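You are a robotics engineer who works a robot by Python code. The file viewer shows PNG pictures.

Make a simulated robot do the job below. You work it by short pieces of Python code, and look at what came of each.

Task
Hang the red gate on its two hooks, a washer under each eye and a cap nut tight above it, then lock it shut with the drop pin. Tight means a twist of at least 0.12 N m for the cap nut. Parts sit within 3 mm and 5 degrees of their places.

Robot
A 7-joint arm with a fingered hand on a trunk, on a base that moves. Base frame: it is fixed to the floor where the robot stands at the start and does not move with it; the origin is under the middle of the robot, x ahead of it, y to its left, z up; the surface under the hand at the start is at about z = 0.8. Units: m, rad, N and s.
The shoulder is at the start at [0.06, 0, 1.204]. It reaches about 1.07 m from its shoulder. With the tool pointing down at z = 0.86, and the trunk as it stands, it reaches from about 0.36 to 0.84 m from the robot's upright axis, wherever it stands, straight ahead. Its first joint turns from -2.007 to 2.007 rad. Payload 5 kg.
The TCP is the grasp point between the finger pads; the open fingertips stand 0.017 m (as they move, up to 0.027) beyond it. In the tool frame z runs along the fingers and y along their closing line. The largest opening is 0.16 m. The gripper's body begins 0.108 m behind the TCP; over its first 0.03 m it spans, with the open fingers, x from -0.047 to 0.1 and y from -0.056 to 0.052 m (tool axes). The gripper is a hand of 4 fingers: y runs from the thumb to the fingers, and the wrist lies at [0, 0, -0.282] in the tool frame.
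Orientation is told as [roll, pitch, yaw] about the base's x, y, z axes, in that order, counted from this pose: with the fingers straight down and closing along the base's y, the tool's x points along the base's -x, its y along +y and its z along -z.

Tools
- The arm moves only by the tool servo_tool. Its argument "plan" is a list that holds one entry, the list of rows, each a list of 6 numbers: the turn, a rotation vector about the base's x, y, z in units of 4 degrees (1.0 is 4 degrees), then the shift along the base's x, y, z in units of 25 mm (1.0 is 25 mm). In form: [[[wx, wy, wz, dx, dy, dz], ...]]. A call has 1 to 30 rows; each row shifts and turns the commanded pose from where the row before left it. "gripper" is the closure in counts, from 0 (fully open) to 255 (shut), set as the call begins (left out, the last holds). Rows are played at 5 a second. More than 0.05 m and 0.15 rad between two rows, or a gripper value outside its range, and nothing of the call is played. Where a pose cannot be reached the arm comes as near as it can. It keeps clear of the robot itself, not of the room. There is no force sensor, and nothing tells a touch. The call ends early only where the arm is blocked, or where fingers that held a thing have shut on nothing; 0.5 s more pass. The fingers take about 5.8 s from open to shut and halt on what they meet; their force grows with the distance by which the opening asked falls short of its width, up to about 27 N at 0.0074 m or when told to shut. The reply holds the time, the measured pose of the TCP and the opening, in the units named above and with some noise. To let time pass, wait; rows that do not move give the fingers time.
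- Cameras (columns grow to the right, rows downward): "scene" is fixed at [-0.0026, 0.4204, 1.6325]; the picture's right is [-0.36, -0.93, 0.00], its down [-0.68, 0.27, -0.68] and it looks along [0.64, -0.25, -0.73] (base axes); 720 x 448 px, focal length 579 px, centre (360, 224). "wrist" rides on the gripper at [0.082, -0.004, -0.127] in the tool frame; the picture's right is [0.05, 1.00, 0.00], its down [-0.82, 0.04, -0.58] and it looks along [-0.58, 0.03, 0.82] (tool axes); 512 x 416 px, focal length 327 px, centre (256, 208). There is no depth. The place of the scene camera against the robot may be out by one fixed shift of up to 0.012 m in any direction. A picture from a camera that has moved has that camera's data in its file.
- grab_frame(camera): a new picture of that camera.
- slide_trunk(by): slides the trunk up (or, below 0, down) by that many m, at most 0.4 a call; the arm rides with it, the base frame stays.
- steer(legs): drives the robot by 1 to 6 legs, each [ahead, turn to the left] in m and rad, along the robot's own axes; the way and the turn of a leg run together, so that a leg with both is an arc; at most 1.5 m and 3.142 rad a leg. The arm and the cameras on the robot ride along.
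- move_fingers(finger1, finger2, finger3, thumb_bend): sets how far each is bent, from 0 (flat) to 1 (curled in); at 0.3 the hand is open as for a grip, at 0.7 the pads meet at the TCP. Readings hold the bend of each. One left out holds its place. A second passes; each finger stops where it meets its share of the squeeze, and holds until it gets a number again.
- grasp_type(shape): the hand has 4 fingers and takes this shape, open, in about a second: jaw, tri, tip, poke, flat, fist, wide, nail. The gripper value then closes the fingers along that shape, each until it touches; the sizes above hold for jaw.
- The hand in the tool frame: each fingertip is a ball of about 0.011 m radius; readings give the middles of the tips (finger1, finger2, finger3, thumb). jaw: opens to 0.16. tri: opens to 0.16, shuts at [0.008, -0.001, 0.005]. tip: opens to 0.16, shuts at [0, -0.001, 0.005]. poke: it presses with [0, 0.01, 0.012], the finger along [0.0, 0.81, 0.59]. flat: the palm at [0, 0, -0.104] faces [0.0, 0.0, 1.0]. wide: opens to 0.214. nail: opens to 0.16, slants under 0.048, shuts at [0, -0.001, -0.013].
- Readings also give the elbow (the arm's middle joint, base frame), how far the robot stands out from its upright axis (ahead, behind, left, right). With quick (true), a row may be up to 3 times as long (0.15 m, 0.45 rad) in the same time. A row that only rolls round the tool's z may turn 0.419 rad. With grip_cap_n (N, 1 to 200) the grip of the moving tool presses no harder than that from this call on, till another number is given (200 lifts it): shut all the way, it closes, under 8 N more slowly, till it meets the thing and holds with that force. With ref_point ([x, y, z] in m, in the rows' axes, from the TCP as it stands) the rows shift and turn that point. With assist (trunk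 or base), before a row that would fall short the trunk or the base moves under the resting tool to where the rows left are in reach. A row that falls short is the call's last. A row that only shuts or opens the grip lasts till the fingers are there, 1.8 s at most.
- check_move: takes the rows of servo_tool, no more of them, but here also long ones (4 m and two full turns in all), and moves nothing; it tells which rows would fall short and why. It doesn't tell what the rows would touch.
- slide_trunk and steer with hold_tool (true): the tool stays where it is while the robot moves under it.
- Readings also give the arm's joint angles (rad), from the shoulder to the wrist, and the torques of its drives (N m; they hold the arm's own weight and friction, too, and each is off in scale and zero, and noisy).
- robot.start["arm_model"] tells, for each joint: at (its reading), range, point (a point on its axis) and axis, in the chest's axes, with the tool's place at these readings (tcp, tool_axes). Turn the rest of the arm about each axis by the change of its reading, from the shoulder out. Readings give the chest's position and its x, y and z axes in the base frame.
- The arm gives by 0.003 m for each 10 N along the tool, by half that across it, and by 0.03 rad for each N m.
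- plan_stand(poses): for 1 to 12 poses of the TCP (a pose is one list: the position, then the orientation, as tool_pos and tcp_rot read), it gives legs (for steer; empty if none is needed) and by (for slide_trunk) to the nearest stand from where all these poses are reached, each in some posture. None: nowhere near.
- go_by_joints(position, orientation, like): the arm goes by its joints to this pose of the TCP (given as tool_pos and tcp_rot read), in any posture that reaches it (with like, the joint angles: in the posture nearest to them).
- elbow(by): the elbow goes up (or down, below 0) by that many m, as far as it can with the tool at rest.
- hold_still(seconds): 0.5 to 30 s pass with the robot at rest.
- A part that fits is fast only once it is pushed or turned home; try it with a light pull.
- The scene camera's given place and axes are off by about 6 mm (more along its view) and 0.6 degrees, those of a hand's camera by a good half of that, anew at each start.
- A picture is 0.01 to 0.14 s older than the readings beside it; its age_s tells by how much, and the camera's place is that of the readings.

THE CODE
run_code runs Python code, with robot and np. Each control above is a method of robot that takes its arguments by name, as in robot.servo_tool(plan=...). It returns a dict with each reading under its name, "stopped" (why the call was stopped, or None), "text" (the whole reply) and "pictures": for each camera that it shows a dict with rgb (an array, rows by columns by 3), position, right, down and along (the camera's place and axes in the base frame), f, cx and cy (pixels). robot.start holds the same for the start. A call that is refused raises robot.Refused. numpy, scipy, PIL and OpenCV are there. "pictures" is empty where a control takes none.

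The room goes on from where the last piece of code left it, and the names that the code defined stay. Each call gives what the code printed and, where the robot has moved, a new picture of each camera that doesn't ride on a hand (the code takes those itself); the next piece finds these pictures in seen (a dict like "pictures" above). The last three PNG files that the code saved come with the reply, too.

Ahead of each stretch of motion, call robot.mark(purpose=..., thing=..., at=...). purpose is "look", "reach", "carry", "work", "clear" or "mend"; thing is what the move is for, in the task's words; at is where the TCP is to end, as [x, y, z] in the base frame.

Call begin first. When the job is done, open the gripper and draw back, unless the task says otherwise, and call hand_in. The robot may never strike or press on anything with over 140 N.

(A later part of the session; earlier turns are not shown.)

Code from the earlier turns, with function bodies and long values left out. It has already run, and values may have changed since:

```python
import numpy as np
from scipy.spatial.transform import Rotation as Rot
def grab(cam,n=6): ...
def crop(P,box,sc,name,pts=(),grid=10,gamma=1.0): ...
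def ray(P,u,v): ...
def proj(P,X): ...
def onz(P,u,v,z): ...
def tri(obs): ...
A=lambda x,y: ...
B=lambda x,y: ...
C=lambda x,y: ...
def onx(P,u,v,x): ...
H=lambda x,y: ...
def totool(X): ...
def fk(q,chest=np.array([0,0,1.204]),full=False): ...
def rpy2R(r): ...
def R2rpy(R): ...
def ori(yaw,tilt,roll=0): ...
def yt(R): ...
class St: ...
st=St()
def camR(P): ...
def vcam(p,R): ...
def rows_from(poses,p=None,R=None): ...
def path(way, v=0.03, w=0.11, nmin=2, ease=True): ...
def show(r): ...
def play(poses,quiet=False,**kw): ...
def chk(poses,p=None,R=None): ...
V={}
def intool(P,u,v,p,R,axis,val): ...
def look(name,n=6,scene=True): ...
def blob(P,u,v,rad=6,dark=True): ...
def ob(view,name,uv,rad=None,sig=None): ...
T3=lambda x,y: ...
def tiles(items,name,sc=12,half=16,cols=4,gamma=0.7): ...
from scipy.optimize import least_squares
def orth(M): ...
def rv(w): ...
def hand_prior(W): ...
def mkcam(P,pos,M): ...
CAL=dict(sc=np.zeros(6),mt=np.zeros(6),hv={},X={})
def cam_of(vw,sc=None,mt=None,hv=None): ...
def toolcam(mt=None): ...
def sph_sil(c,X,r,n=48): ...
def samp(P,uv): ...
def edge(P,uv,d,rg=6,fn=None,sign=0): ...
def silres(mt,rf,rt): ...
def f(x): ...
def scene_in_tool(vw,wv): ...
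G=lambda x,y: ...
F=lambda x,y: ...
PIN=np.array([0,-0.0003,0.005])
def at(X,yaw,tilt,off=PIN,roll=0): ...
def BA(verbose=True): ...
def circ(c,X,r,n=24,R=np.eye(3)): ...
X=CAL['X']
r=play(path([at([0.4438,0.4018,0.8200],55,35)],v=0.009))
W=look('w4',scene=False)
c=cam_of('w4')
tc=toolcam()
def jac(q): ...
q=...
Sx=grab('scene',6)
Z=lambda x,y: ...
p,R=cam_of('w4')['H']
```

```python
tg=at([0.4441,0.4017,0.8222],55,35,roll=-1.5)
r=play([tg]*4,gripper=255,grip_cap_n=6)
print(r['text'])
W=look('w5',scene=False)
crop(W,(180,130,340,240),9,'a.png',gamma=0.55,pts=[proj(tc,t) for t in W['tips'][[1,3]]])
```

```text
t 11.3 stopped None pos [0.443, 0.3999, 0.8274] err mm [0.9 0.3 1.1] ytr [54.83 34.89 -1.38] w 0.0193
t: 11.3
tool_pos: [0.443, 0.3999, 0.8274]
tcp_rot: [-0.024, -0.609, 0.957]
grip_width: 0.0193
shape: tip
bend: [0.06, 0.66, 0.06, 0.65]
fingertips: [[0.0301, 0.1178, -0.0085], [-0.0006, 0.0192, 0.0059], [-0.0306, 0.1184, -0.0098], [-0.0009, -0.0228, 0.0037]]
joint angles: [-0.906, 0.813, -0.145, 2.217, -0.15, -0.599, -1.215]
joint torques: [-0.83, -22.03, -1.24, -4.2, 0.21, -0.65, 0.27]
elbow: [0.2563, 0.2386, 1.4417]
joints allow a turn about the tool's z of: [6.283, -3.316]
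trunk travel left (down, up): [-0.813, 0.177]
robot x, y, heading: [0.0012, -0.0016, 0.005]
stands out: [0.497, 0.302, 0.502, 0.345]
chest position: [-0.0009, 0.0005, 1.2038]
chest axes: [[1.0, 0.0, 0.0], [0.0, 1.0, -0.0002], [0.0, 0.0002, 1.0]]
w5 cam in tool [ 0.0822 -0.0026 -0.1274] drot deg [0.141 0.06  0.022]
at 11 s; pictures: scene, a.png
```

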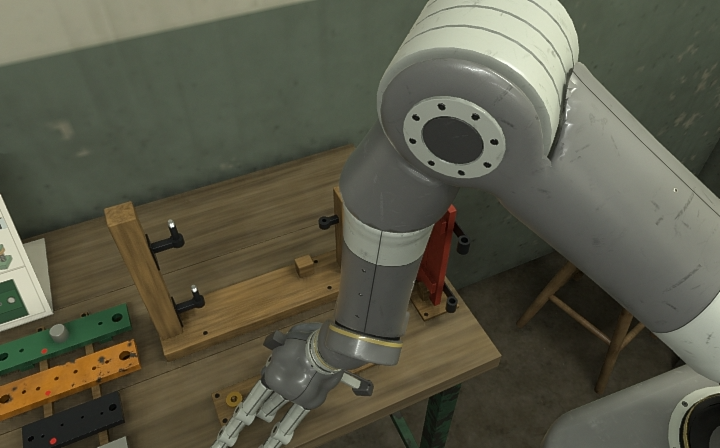

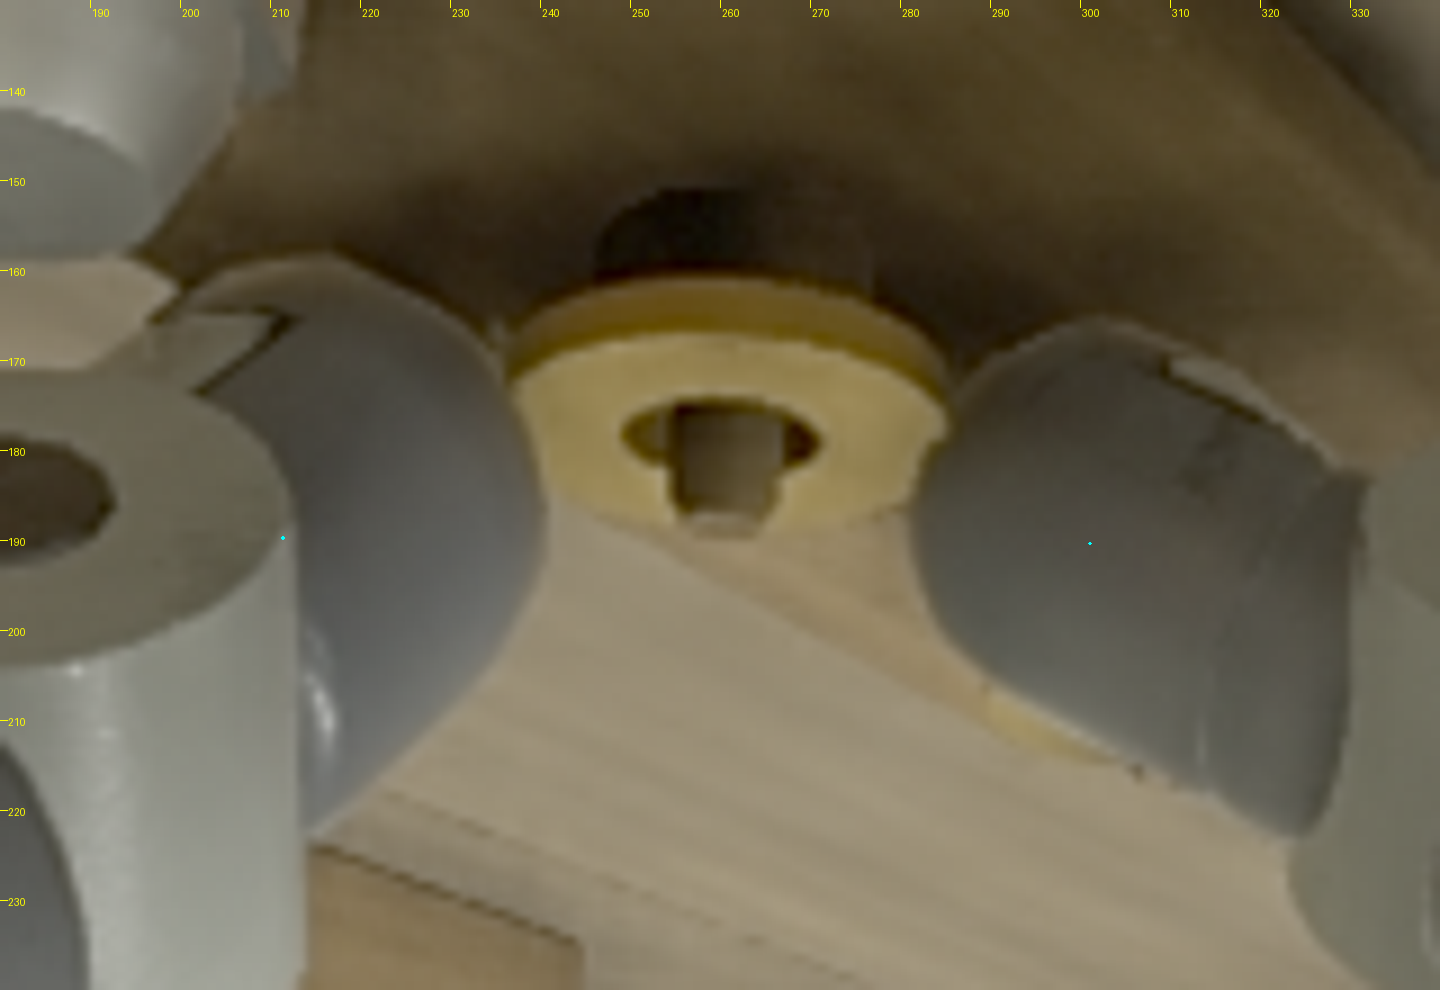

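```python
robot.mark(purpose='carry',thing='washer',at=[0.599,0.461,0.912])
r=play(path([at([0.4441,0.4017,0.8282],55,35,roll=-1.5)],v=0.006))
print(r['fingertips'],r['bend'])
W=look('w6',scene=False)
crop(W,(180,130,340,240),9,'a.png',gamma=0.55,pts=[proj(tc,t) for t in W['tips'][[1,3]]])
```

```text
t 12.4 stopped None pos [0.4421, 0.4003, 0.832] err mm [-0.   0.7 -0.3] ytr [54.72 34.95 -1.38] w 0.0133
[[0.0306, 0.1042, 0.0015], [-0.0006, 0.0119, 0.0039], [-0.0302, 0.1014, 0.0026], [-0.0001, -0.017, 0.0021]] [0.2, 0.7, 0.21, 0.67]
w6 cam in tool [ 0.0815 -0.005  -0.1291] drot deg [-0.0205  0.0842 -0.0775]
at 12 s; pictures: scene, a.png
```

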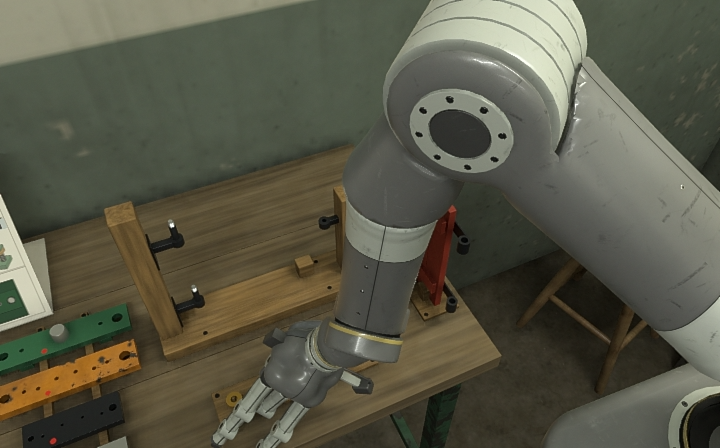

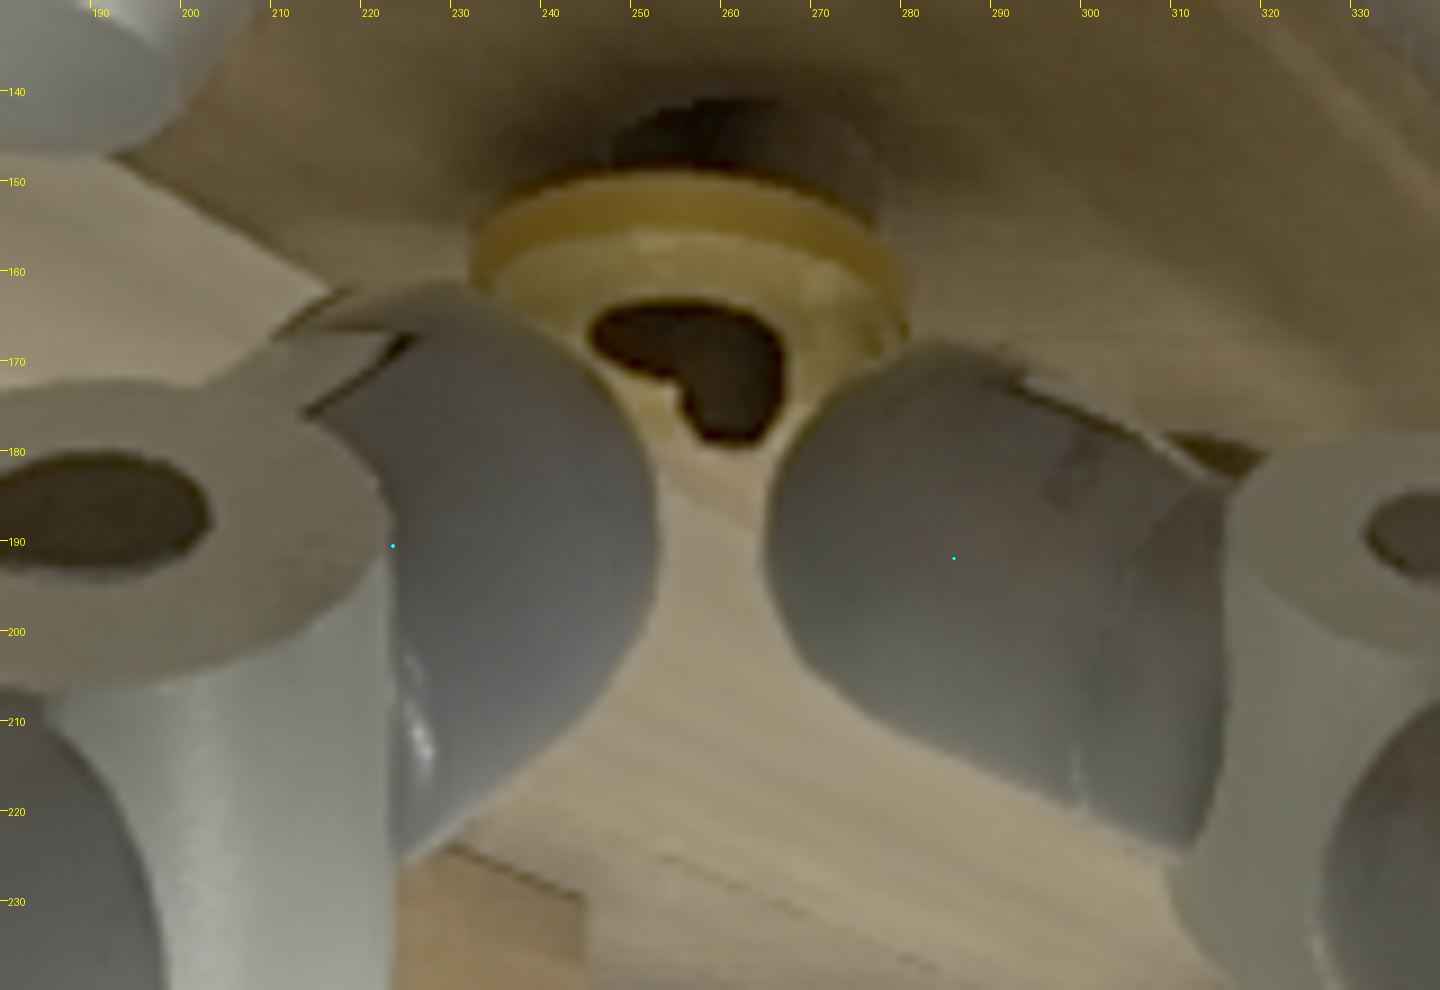

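```python
robot.mark(purpose='mend',thing='washer',at=[0.448,0.403,0.812])
r=play(path([at([0.4465,0.400,0.850],58,28,roll=1)],v=0.012),gripper=194)
r=robot.grasp_type(shape='nail');print(r['fingertips'],r['bend'])
NP=np.array([0,-0.0005,-0.008])
tg=at([0.4465,0.400,0.848],60,24,off=NP,roll=2)
r=play(path([tg],v=0.002),gripper=198)
print(r['text'])
W=look('w7',scene=False)
crop(W,(130,70,390,270),6,'a.png',gamma=0.55,pts=[proj(tc,t) for t in W['tips'][[1,3]]])
s0=cam_of('s0');print('table edge',onz(s0,*B(1145,1224),0.8008),onz(s0,501.5,355,0.8008))
```

```text
t 13.7 stopped None pos [0.4457, 0.3988, 0.8547] err mm [0.6 0.7 0.3] ytr [57.7  27.96  1.09] w 0.0374
[[0.0304, 0.1243, -0.0149], [0.0004, 0.0892, 0.0074], [-0.03, 0.1254, -0.0147], [0.0004, -0.091, 0.0062]] [0.02, 0.3, 0.02, 0.3]
t 16.9 stopped None pos [0.4467, 0.4035, 0.8423] err mm [-0.7  0.3  1.6] ytr [59.82 24.12  2.12] w 0.0429
t: 16.9
tool_pos: [0.4467, 0.4035, 0.8423]
tcp_rot: [0.037, -0.421, 1.044]
grip_width: 0.0429
shape: nail
bend: [0.02, 0.67, 0.02, 0.5]
fingertips: [[0.0304, 0.1243, -0.0149], [0.0006, 0.0273, -0.0116], [-0.03, 0.1235, -0.0144], [-0.0002, -0.0349, -0.0122]]
joint angles: [-0.565, 0.761, 0.176, 2.077, -0.703, -0.11, -1.182]
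joint torques: [-0.93, -23.49, 1.93, -6.21, 0.12, -0.71, 0.23]
elbow: [0.3048, 0.1656, 1.4581]
joints allow a turn about the tool's z of: [6.283, -3.665]
trunk travel left (down, up): [-0.813, 0.177]
robot x, y, heading: [0.0012, -0.0016, 0.005]
stands out: [0.528, 0.302, 0.5, 0.345]
chest position: [-0.0007, 0.0005, 1.2038]
chest axes: [[1.0, 0.0, -0.0002], [0.0, 1.0, -0.0002], [0.0002, 0.0002, 1.0]]
w7 cam in tool [ 0.082  -0.0046 -0.1267] drot deg [-0.0931 -0.1289  0.0516]
table edge [0.3473 0.338  0.8008] [0.3698 0.0251 0.8008]
at 17 s; pictures: scene, a.png
```

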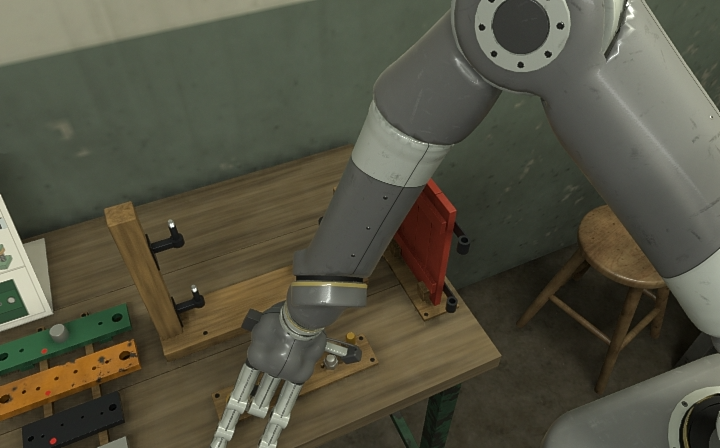

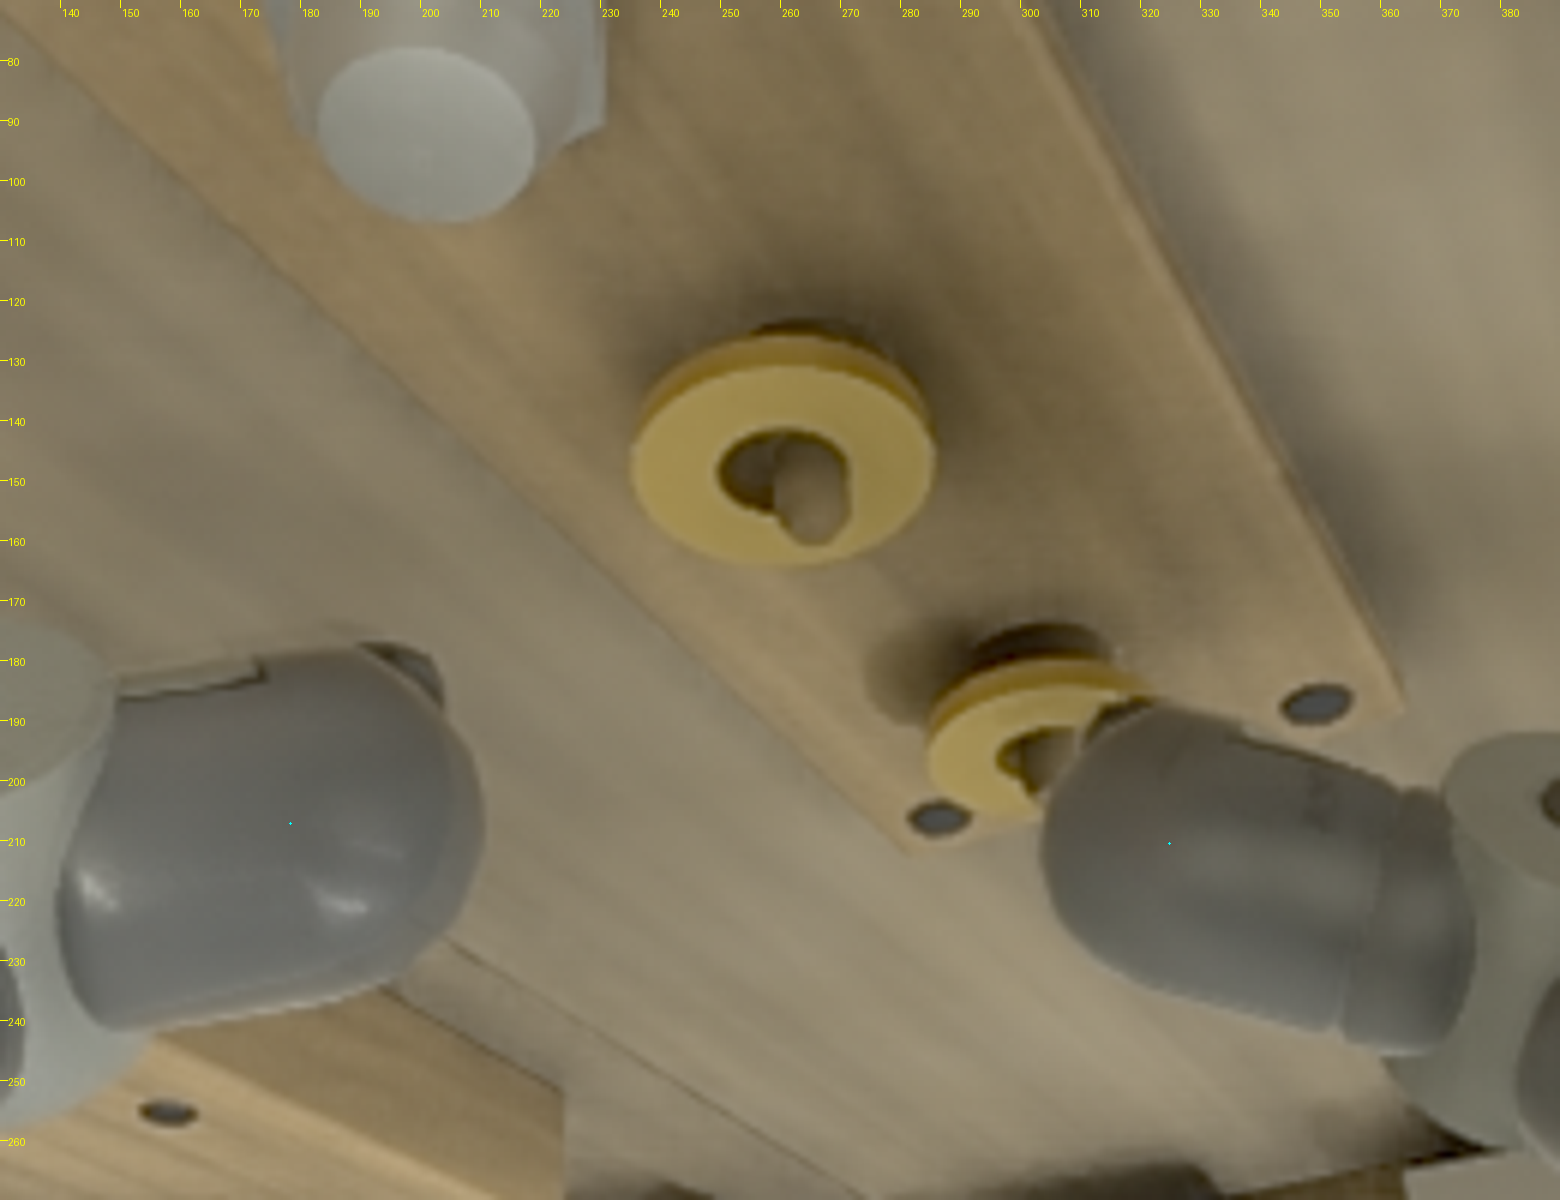

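```python
Z=lambda x,y:(130+x/6,70+y/6)
ob('w7','tr_nl',Z(1317,704),9);ob('w7','tr_fl',Z(939,818),sig=0.25);ob('w7','bs_nl',Z(168,1112),8);ob('w7','nutL',Z(427,135),sig=0.3)
BA(['tipL','tr_nl','nutL'])
wa=onz(cam_of('w7'),*Z(783,470),CAL['X']['wa2'][2]);print(wa)
NP=np.array([0,-0.003,-0.012])
r=play(path([at([wa[0],wa[1],0.832],70,38,off=NP,roll=-1),at([wa[0],wa[1],0.8208],70,38,off=NP,roll=-1)],v=0.006,w=0.08))
print(r['text'])
W=look('w8',scene=False)
crop(W,(150,120,370,270),7,'a.png',gamma=0.55,pts=[proj(tc,t) for t in W['tips'][[1,3]]])
```

```text
cost 27.9 n 135 scene [ 2.31 -7.93  8.    0.16  0.21  0.36] mount [-1.19 -2.17  2.36 -0.03  0.11  0.14]
w0 [ 0.17  0.48 -0.42  0.11  0.1   0.08] hand-cmd mm [0.5 0.  0.4]
w1 [-0.82  0.31  0.9  -0.05 -0.13 -0.05] hand-cmd mm [-1.4  0.4  1.4]
w2 [-0.59  0.36  0.03  0.11  0.03  0.04] hand-cmd mm [-0.4  0.1 -1. ]
w3 [ 1.13 -0.44  0.05  0.02  0.02 -0.  ] hand-cmd mm [ 0.6 -0.2 -0.2]
w4 [-0.41 -0.24 -0.16  0.02 -0.   -0.05] hand-cmd mm [-0.7 -1.6  3.3]
w7 [ 0.59 -0.39 -0.39 -0.11 -0.03 -0.02] hand-cmd mm [ 0.2 -0.1  0.9]
nutL [0.4472 0.3538 0.826 ] [0.7 0.7 0.8] w3:0.2 w2:0.2 w1:0.2 s0:0.3 w4:0.0 w7:0.2
tipL [0.5998 0.4637 0.9089] [0.8 0.9 0.8] s0:0.2 w1:0.5 w2:0.3 w3:0.1
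tr_nl [0.4174 0.47   0.8075] [0.6 0.9 0.8] s0:0.1 w1:0.0 w2:0.1 w3:0.0 w7:0.1
[0.4455 0.3995 0.8179]
t 19.1 stopped None pos [0.4456, 0.4091, 0.812] err mm [0.2 1.7 0.7] ytr [70.13 37.76 -1.26] w 0.0356
t: 19.1
tool_pos: [0.4456, 0.4091, 0.812]
tcp_rot: [-0.022, -0.659, 1.224]
grip_width: 0.0356
shape: nail
bend: [0.02, 0.66, 0.03, 0.51]
fingertips: [[0.0297, 0.1231, -0.0128], [-0.0006, 0.0286, -0.0126], [-0.0299, 0.1224, -0.0133], [0.0005, -0.0308, -0.0138]]
joint angles: [-0.675, 0.88, -0.019, 2.152, -0.456, -0.668, -1.3]
joint torques: [-1.08, -23.75, -0.1, -4.24, 0.35, -0.99, 0.23]
elbow: [0.3139, 0.2037, 1.4211]
joints allow a turn about the tool's z of: [6.109, -3.316]
trunk travel left (down, up): [-0.813, 0.177]
robot x, y, heading: [0.0012, -0.0016, 0.005]
stands out: [0.524, 0.302, 0.483, 0.345]
chest position: [-0.0009, 0.0005, 1.2038]
chest axes: [[1.0, 0.0, 0.0], [0.0, 1.0, -0.0002], [0.0, 0.0002, 1.0]]
w8 cam in tool [ 0.0821 -0.0033 -0.1281] drot deg [-0.1293 -0.0365 -0.0207]
at 19 s; pictures: scene, a.png
```

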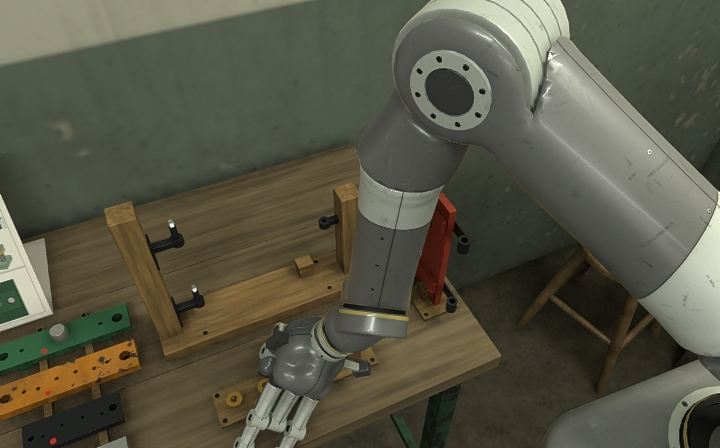

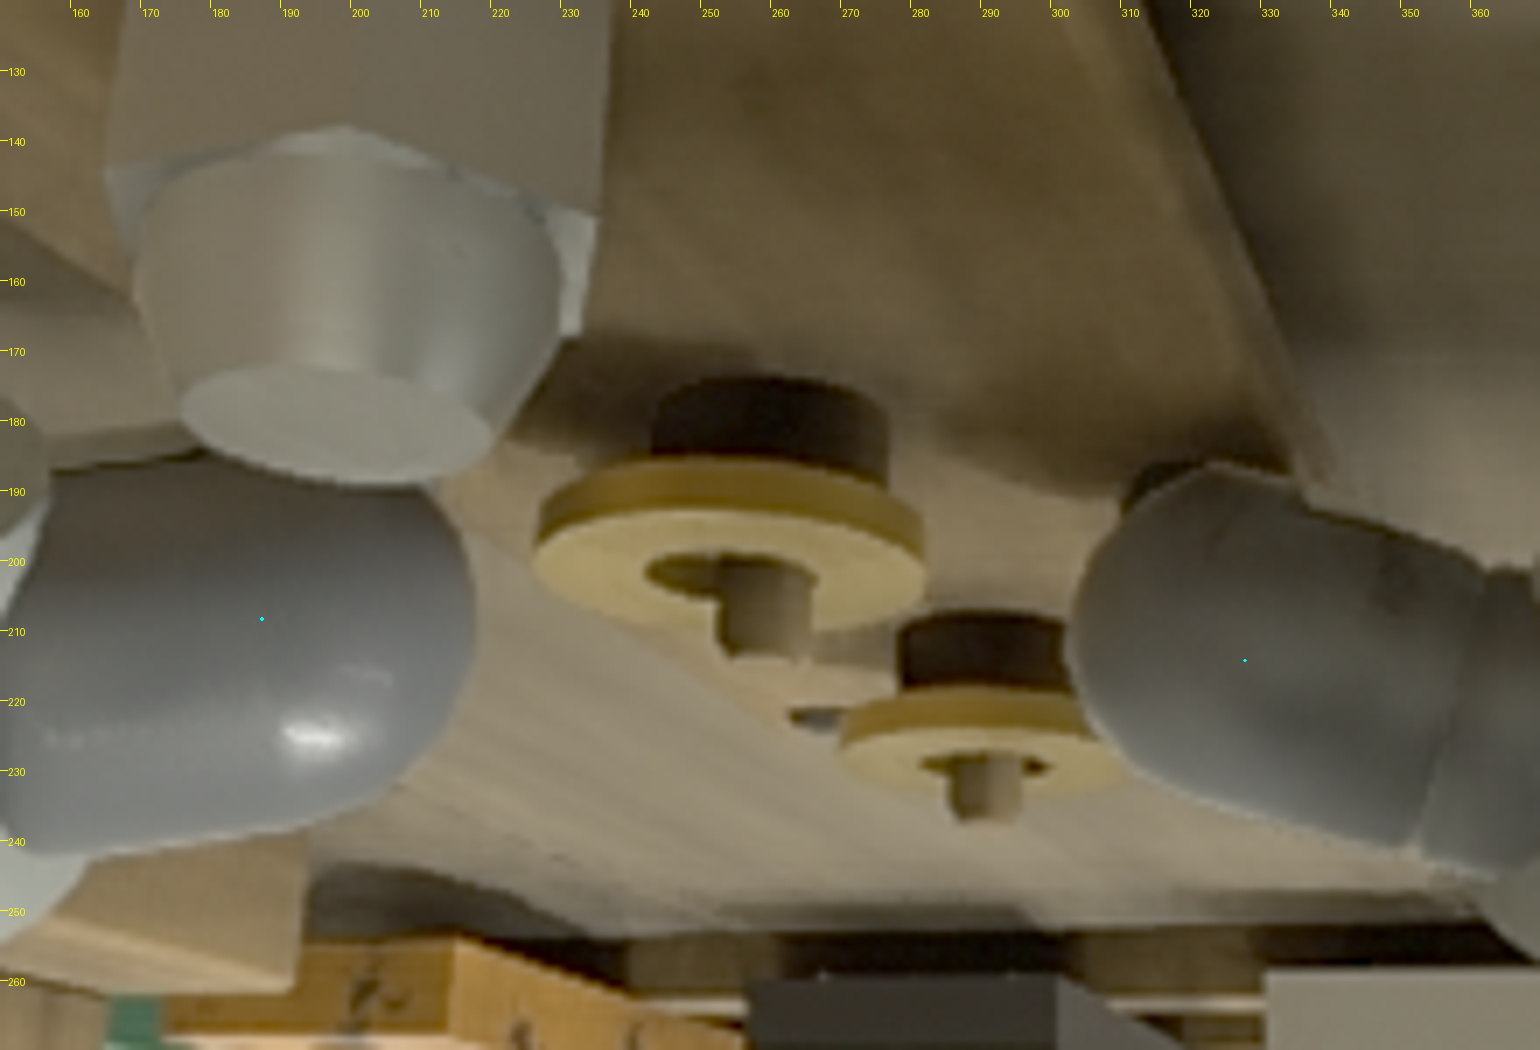

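```python
NP=np.array([0,-0.002,-0.012])
tg=at([wa[0],wa[1],0.8191],70,38,off=NP,roll=-1)
r=play([tg]*6,gripper=255,grip_cap_n=5)
print(r['fingertips'],r['bend'],r['chest position'],r['joint torques'])
W=look('w9',scene=False)
crop(W,(180,150,340,260),8,'a.png',gamma=0.55,pts=[proj(tc,t) for t in W['tips'][[1,3]]])
```

```text
t 20.8 stopped None pos [0.4457, 0.4065, 0.8107] err mm [-0.6 -0.6  1.1] ytr [70.02 37.76 -1.2 ] w 0.0187
[[0.029, 0.1151, -0.007], [-0.0003, 0.0176, -0.0117], [-0.0298, 0.1152, -0.0068], [0.0006, -0.0237, -0.0146]] [0.09, 0.72, 0.1, 0.55] [-0.001, 0.0004, 1.2038] [-0.65, -23.48, -0.76, -4.15, 0.23, -0.64, 0.25]
w9 cam in tool [ 0.0805 -0.0042 -0.1281] drot deg [-0.1442  0.0594 -0.1067]
at 21 s; pictures: scene, a.png
```

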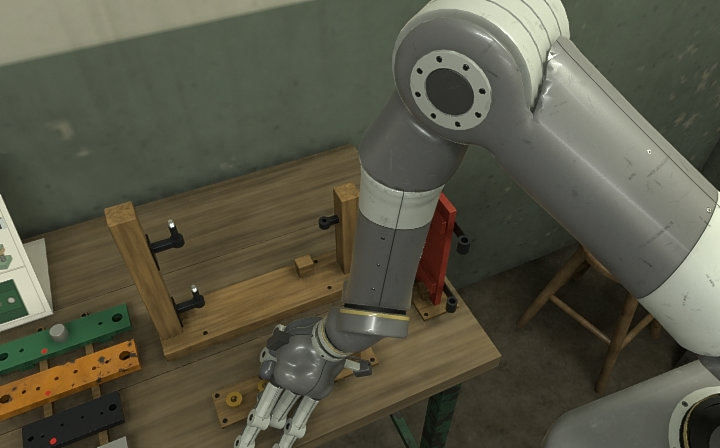

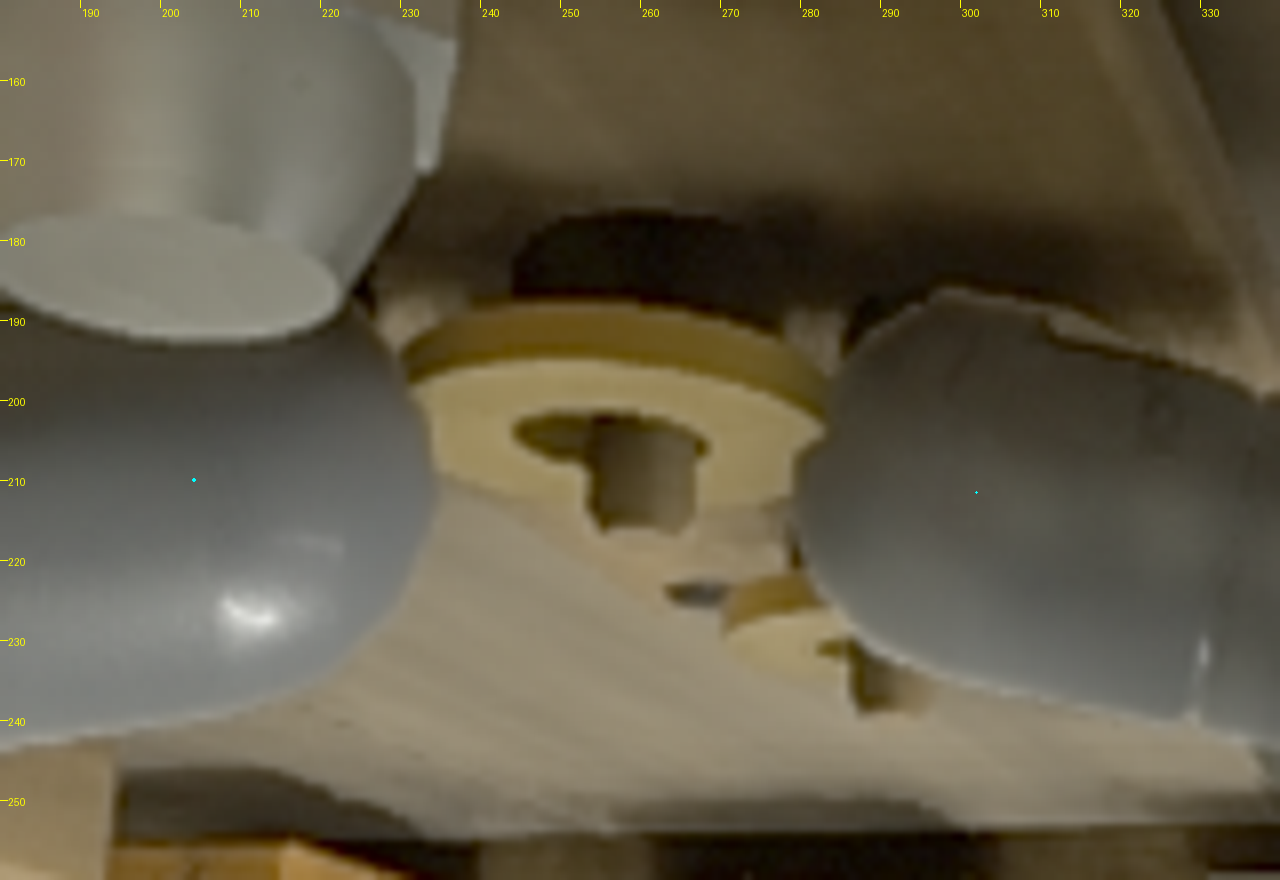

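```python
robot.mark(purpose='carry',thing='washer',at=[0.602,0.470,0.906])
r=play(path([at([wa[0],wa[1],0.8261],70,38,off=NP,roll=-1)],v=0.006))
print(r['fingertips'],r['bend'])
W=look('w10',scene=False)
crop(W,(180,150,340,260),8,'a.png',gamma=0.55,pts=[proj(tc,t) for t in W['tips'][[1,3]]])
```

```text
t 21.9 stopped None pos [0.4459, 0.409, 0.8177] err mm [-0.4  1.9  1.1] ytr [70.24 37.82 -1.2 ] w 0.0149
[[0.0299, 0.1103, -0.0042], [0.0002, 0.0157, -0.012], [-0.0297, 0.1034, -0.0001], [-0.0002, -0.022, -0.0141]] [0.13, 0.72, 0.2, 0.56]
w10 cam in tool [ 0.0832 -0.0044 -0.1288] drot deg [-0.0666  0.0431  0.0216]
at 22 s; pictures: scene, a.png
```

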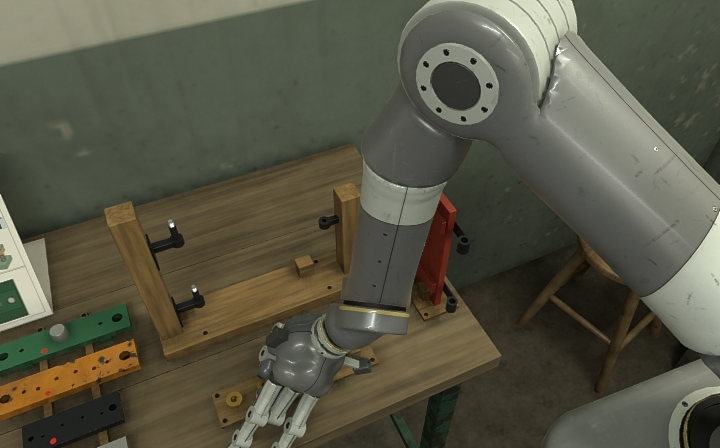

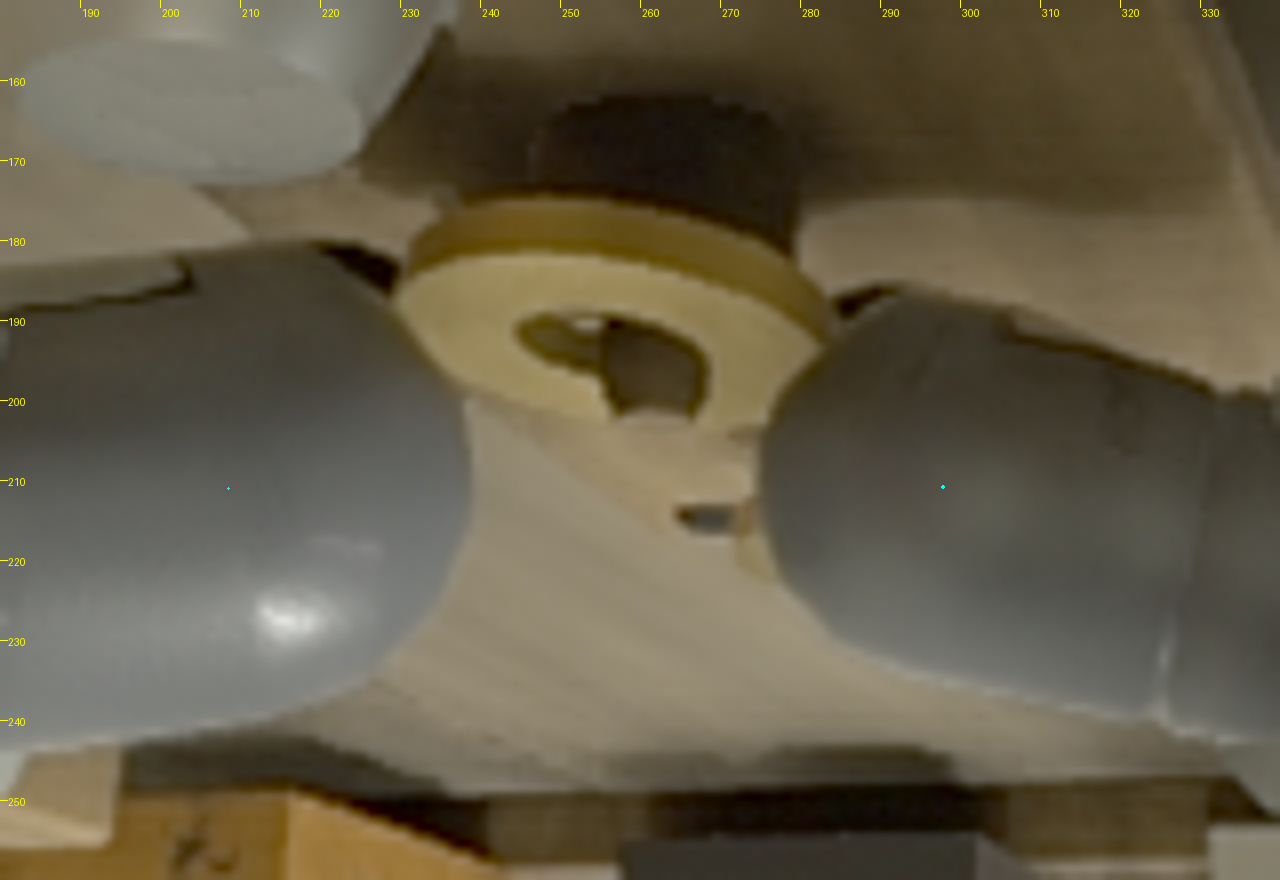

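```python
r=play(path([at([wa[0],wa[1],0.8311],70,38,off=NP,roll=-1)],v=0.006))
print(r['fingertips'],r['bend'])
W=look('w11',scene=False)
crop(W,(180,140,340,250),8,'a.png',gamma=0.55,pts=[proj(tc,t) for t in W['tips'][[1,3]]])
```

```text
t 22.8 stopped None pos [0.4455, 0.4068, 0.8209] err mm [-0.8 -0.3 -0.7] ytr [70.02 37.76 -1.03] w 0.0135
[[0.0303, 0.1094, -0.0027], [0.0002, 0.0152, -0.012], [-0.03, 0.1004, 0.0007], [-0.0002, -0.022, -0.0141]] [0.15, 0.73, 0.22, 0.56]
w11 cam in tool [ 0.0816 -0.004  -0.1279] drot deg [-0.2332  0.0433 -0.1943]
at 23 s; pictures: scene, a.png
```

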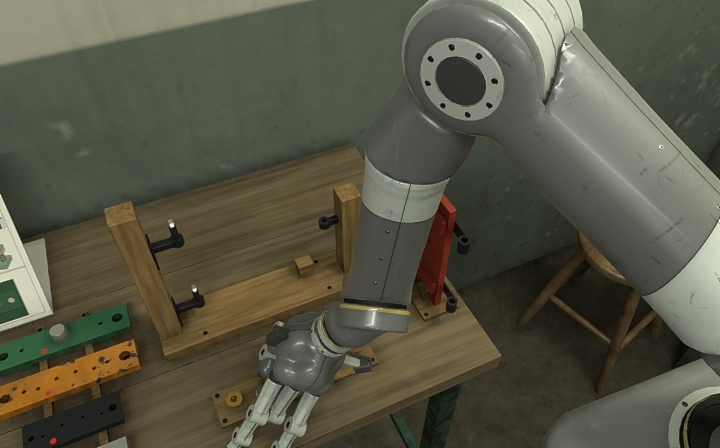

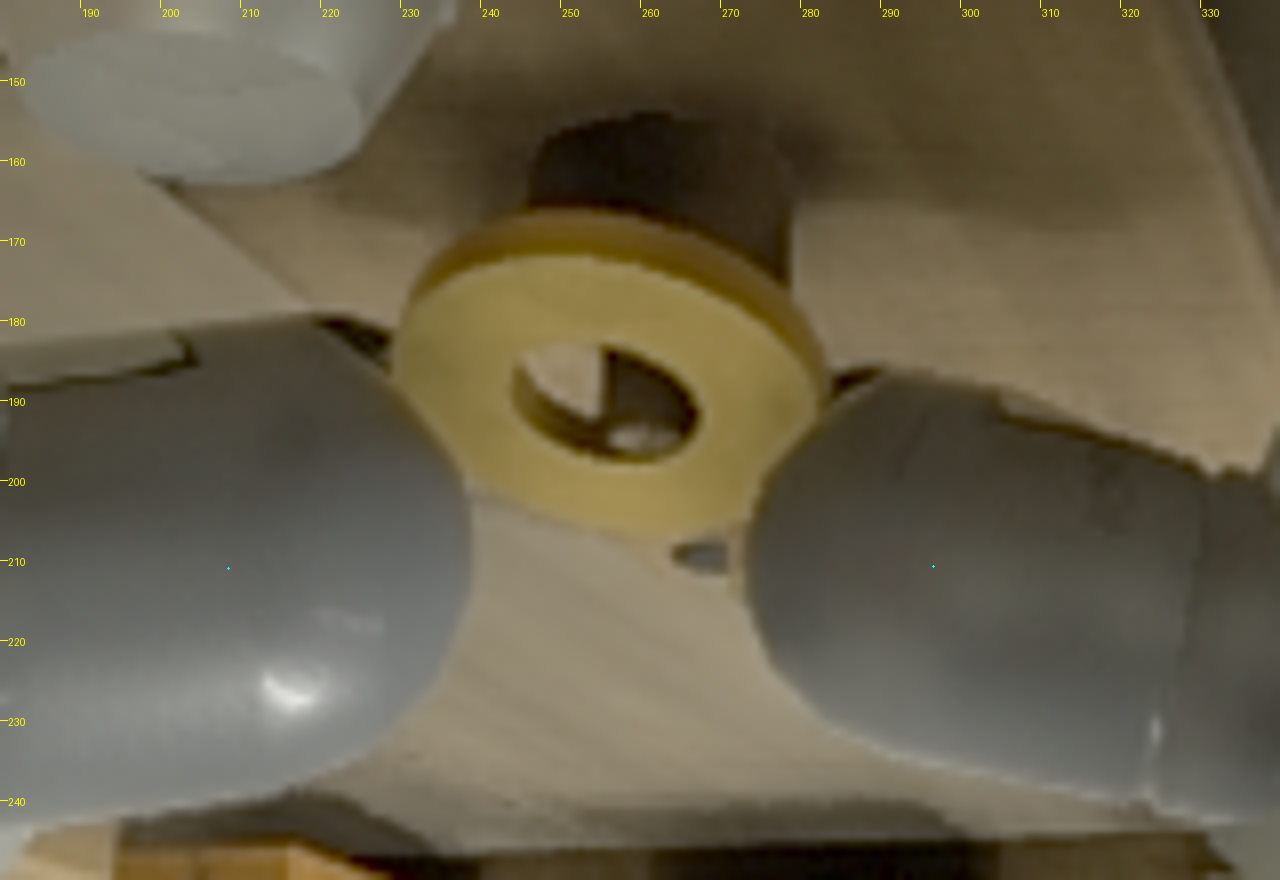

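```python
def fit_circle(c,sets,x0,fixn=None):
    # sets: list of (pts uv, radius, offset along normal); x0: centre(3), normal(3)
    n0=np.array(x0[3:],float);n0/=np.linalg.norm(n0);a=np.cross(n0,[0.1,1,0]);a/=np.linalg.norm(a);b=np.cross(n0,a)
    def un(x): n=n0+a*x[3]+b*x[4];return x[:3],n/np.linalg.norm(n)
    th=np.linspace(0,2*np.pi,721)
    def ring(C,n,r):
        e1=np.cross(n,[0.1,1,0]);e1/=np.linalg.norm(e1);e2=np.cross(n,e1);return proj(c,C+r*(np.outer(np.cos(th),e1)+np.outer(np.sin(th),e2)))
    def f(x):
        C,n=un(x);out=[]
        for pts,r,off in sets:
            E=ring(C+n*off,n,r);T=np.gradient(E,axis=0);T/=np.linalg.norm(T,axis=1)[:,None]
            d=np.array(pts)[:,None]-E[None];i=np.argmin((d**2).sum(2),1);dd=d[np.arange(len(i)),i]
            out.append(dd[:,0]*T[i,1]-dd[:,1]*T[i,0])
        if fixn: out.append(x[3:]*fixn)
        return np.concatenate(out)
    s=least_squares(f,np.r_[x0[:3],0,0],x_scale=[1e-3]*3+[.05]*2,loss='soft_l1',f_scale=0.4,diff_step=None)
    C,n=un(s.x);return C,n,np.std(s.fun),np.concatenate([ring(C+n*o,n,r)[::24] for p,r,o in sets])
Z=lambda x,y:(180+x/8,140+y/8)
outer=[Z(*p) for p in [(392,365),(402,320),(440,284),(500,261),(570,255),(650,265),(720,291),(780,331),(818,385),(680,539),(620,534),(550,519),(490,496),(735,527)]]
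inner=[Z(*p) for p in [(511,380),(530,352),(570,342),(620,346),(670,370),(701,415),(685,450),(640,463),(590,458),(540,435)]]
Cw,nw,e,pts=fit_circle(tc,[(outer,0.012,0),(inner,0.005,0)],[0,-0.002,-0.003,-0.3,0,-1]);print(Cw,nw,e)
crop(W,(180,140,340,250),8,'a.png',gamma=0.55,pts=pts)
print('normal in world',st.R@nw,'centre',st.p+st.R@Cw)
```

```text
[ 0.0056 -0.0024 -0.0058] [-0.3388 -0.1636 -0.9265] 0.3129246956794334
normal in world [ 0.0342 -0.3372  0.9408] centre [0.4458 0.3988 0.8228]
at 23 s; pictures: a.png
```

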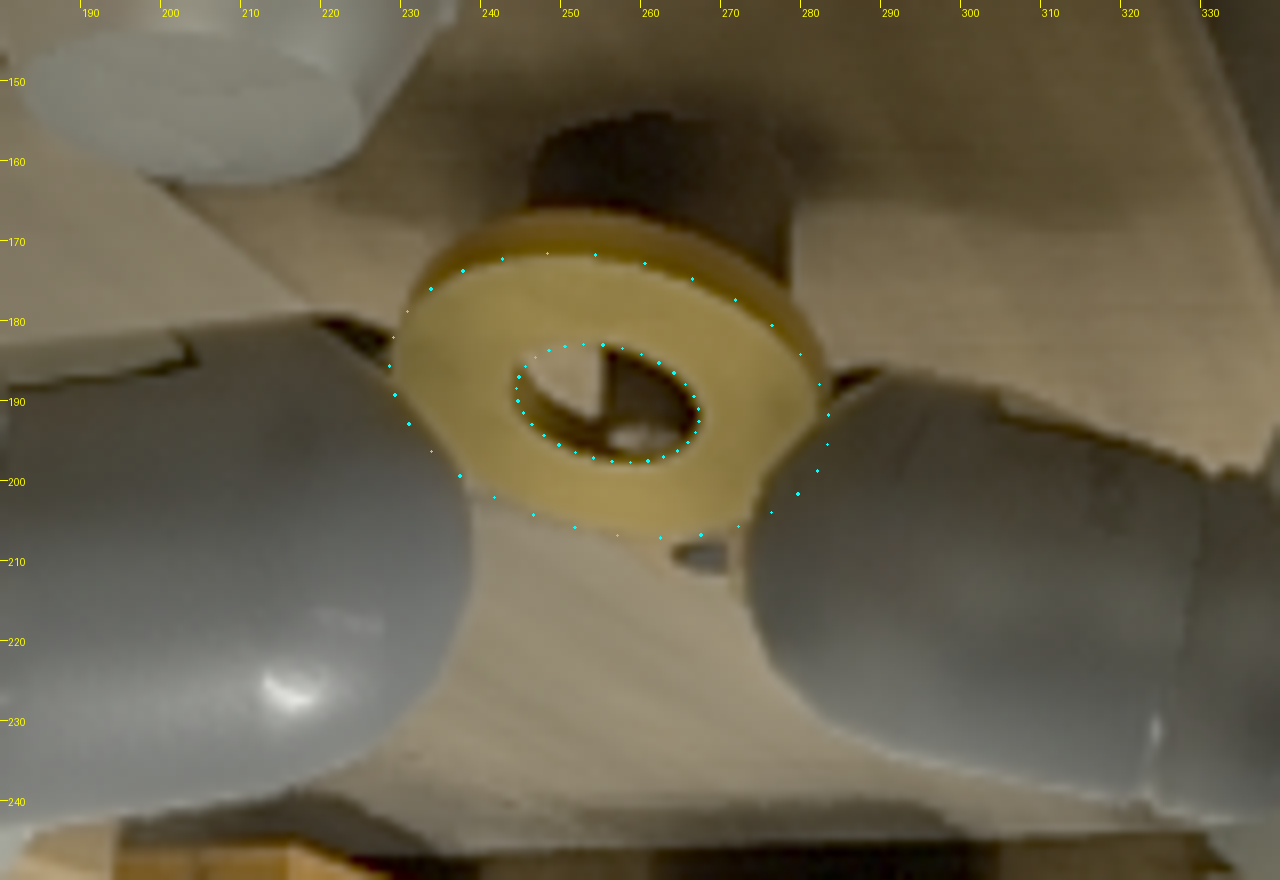

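```python
robot.mark(purpose='mend',thing='washer',at=[0.445,0.403,0.813])
r=play(path([at([0.4446,0.4008,0.8190],70,27,off=Cw,roll=-3)],v=0.003,w=0.06))
NP=np.array([0,-0.0025,-0.013])
r=play([(st.p,st.R)]*2+path([at([0.4446,0.4008,0.8245],70,10,off=NP,roll=-2)],v=0.003,w=0.07),gripper=200)
print(r['text'])
W=look('w12',scene=False)
crop(W,(170,130,350,260),8,'a.png',gamma=0.55,pts=[proj(tc,t) for t in W['tips'][[1,3]]])
```

```text
t 24.1 stopped None pos [0.4449, 0.4087, 0.8172] err mm [-0.3 -0.   0.9] ytr [69.79 27.16 -2.69] w 0.0135
t 27.1 stopped None pos [0.4437, 0.4056, 0.8122] err mm [0.2 2.  0.6] ytr [69.96 10.14 -1.89] w 0.0352
t: 27.1
tool_pos: [0.4437, 0.4056, 0.8122]
tcp_rot: [-0.033, -0.177, 1.221]
grip_width: 0.0352
shape: nail
bend: [0.02, 0.66, 0.02, 0.51]
fingertips: [[0.0302, 0.1246, -0.015], [0.0001, 0.028, -0.0127], [-0.03, 0.124, -0.0149], [-0.0009, -0.0302, -0.014]]
joint angles: [-0.475, 0.881, 0.379, 1.892, -0.897, 0.374, -1.429]
joint torques: [-0.99, -25.53, 4.7, -6.56, 0.24, -0.25, 0.18]
elbow: [0.3383, 0.1622, 1.4197]
joints allow a turn about the tool's z of: [6.283, -1.745]
trunk travel left (down, up): [-0.813, 0.177]
robot x, y, heading: [0.0012, -0.0016, 0.005]
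stands out: [0.531, 0.302, 0.489, 0.345]
chest position: [0.0011, 0.0, 1.2028]
chest axes: [[1.0, 0.0, -0.0005], [0.0, 1.0, -0.0002], [0.0005, 0.0002, 1.0]]
w12 cam in tool [ 0.0836 -0.0053 -0.1283] drot deg [-0.0904  0.0362 -0.0194]
at 27 s; pictures: scene, a.png
```

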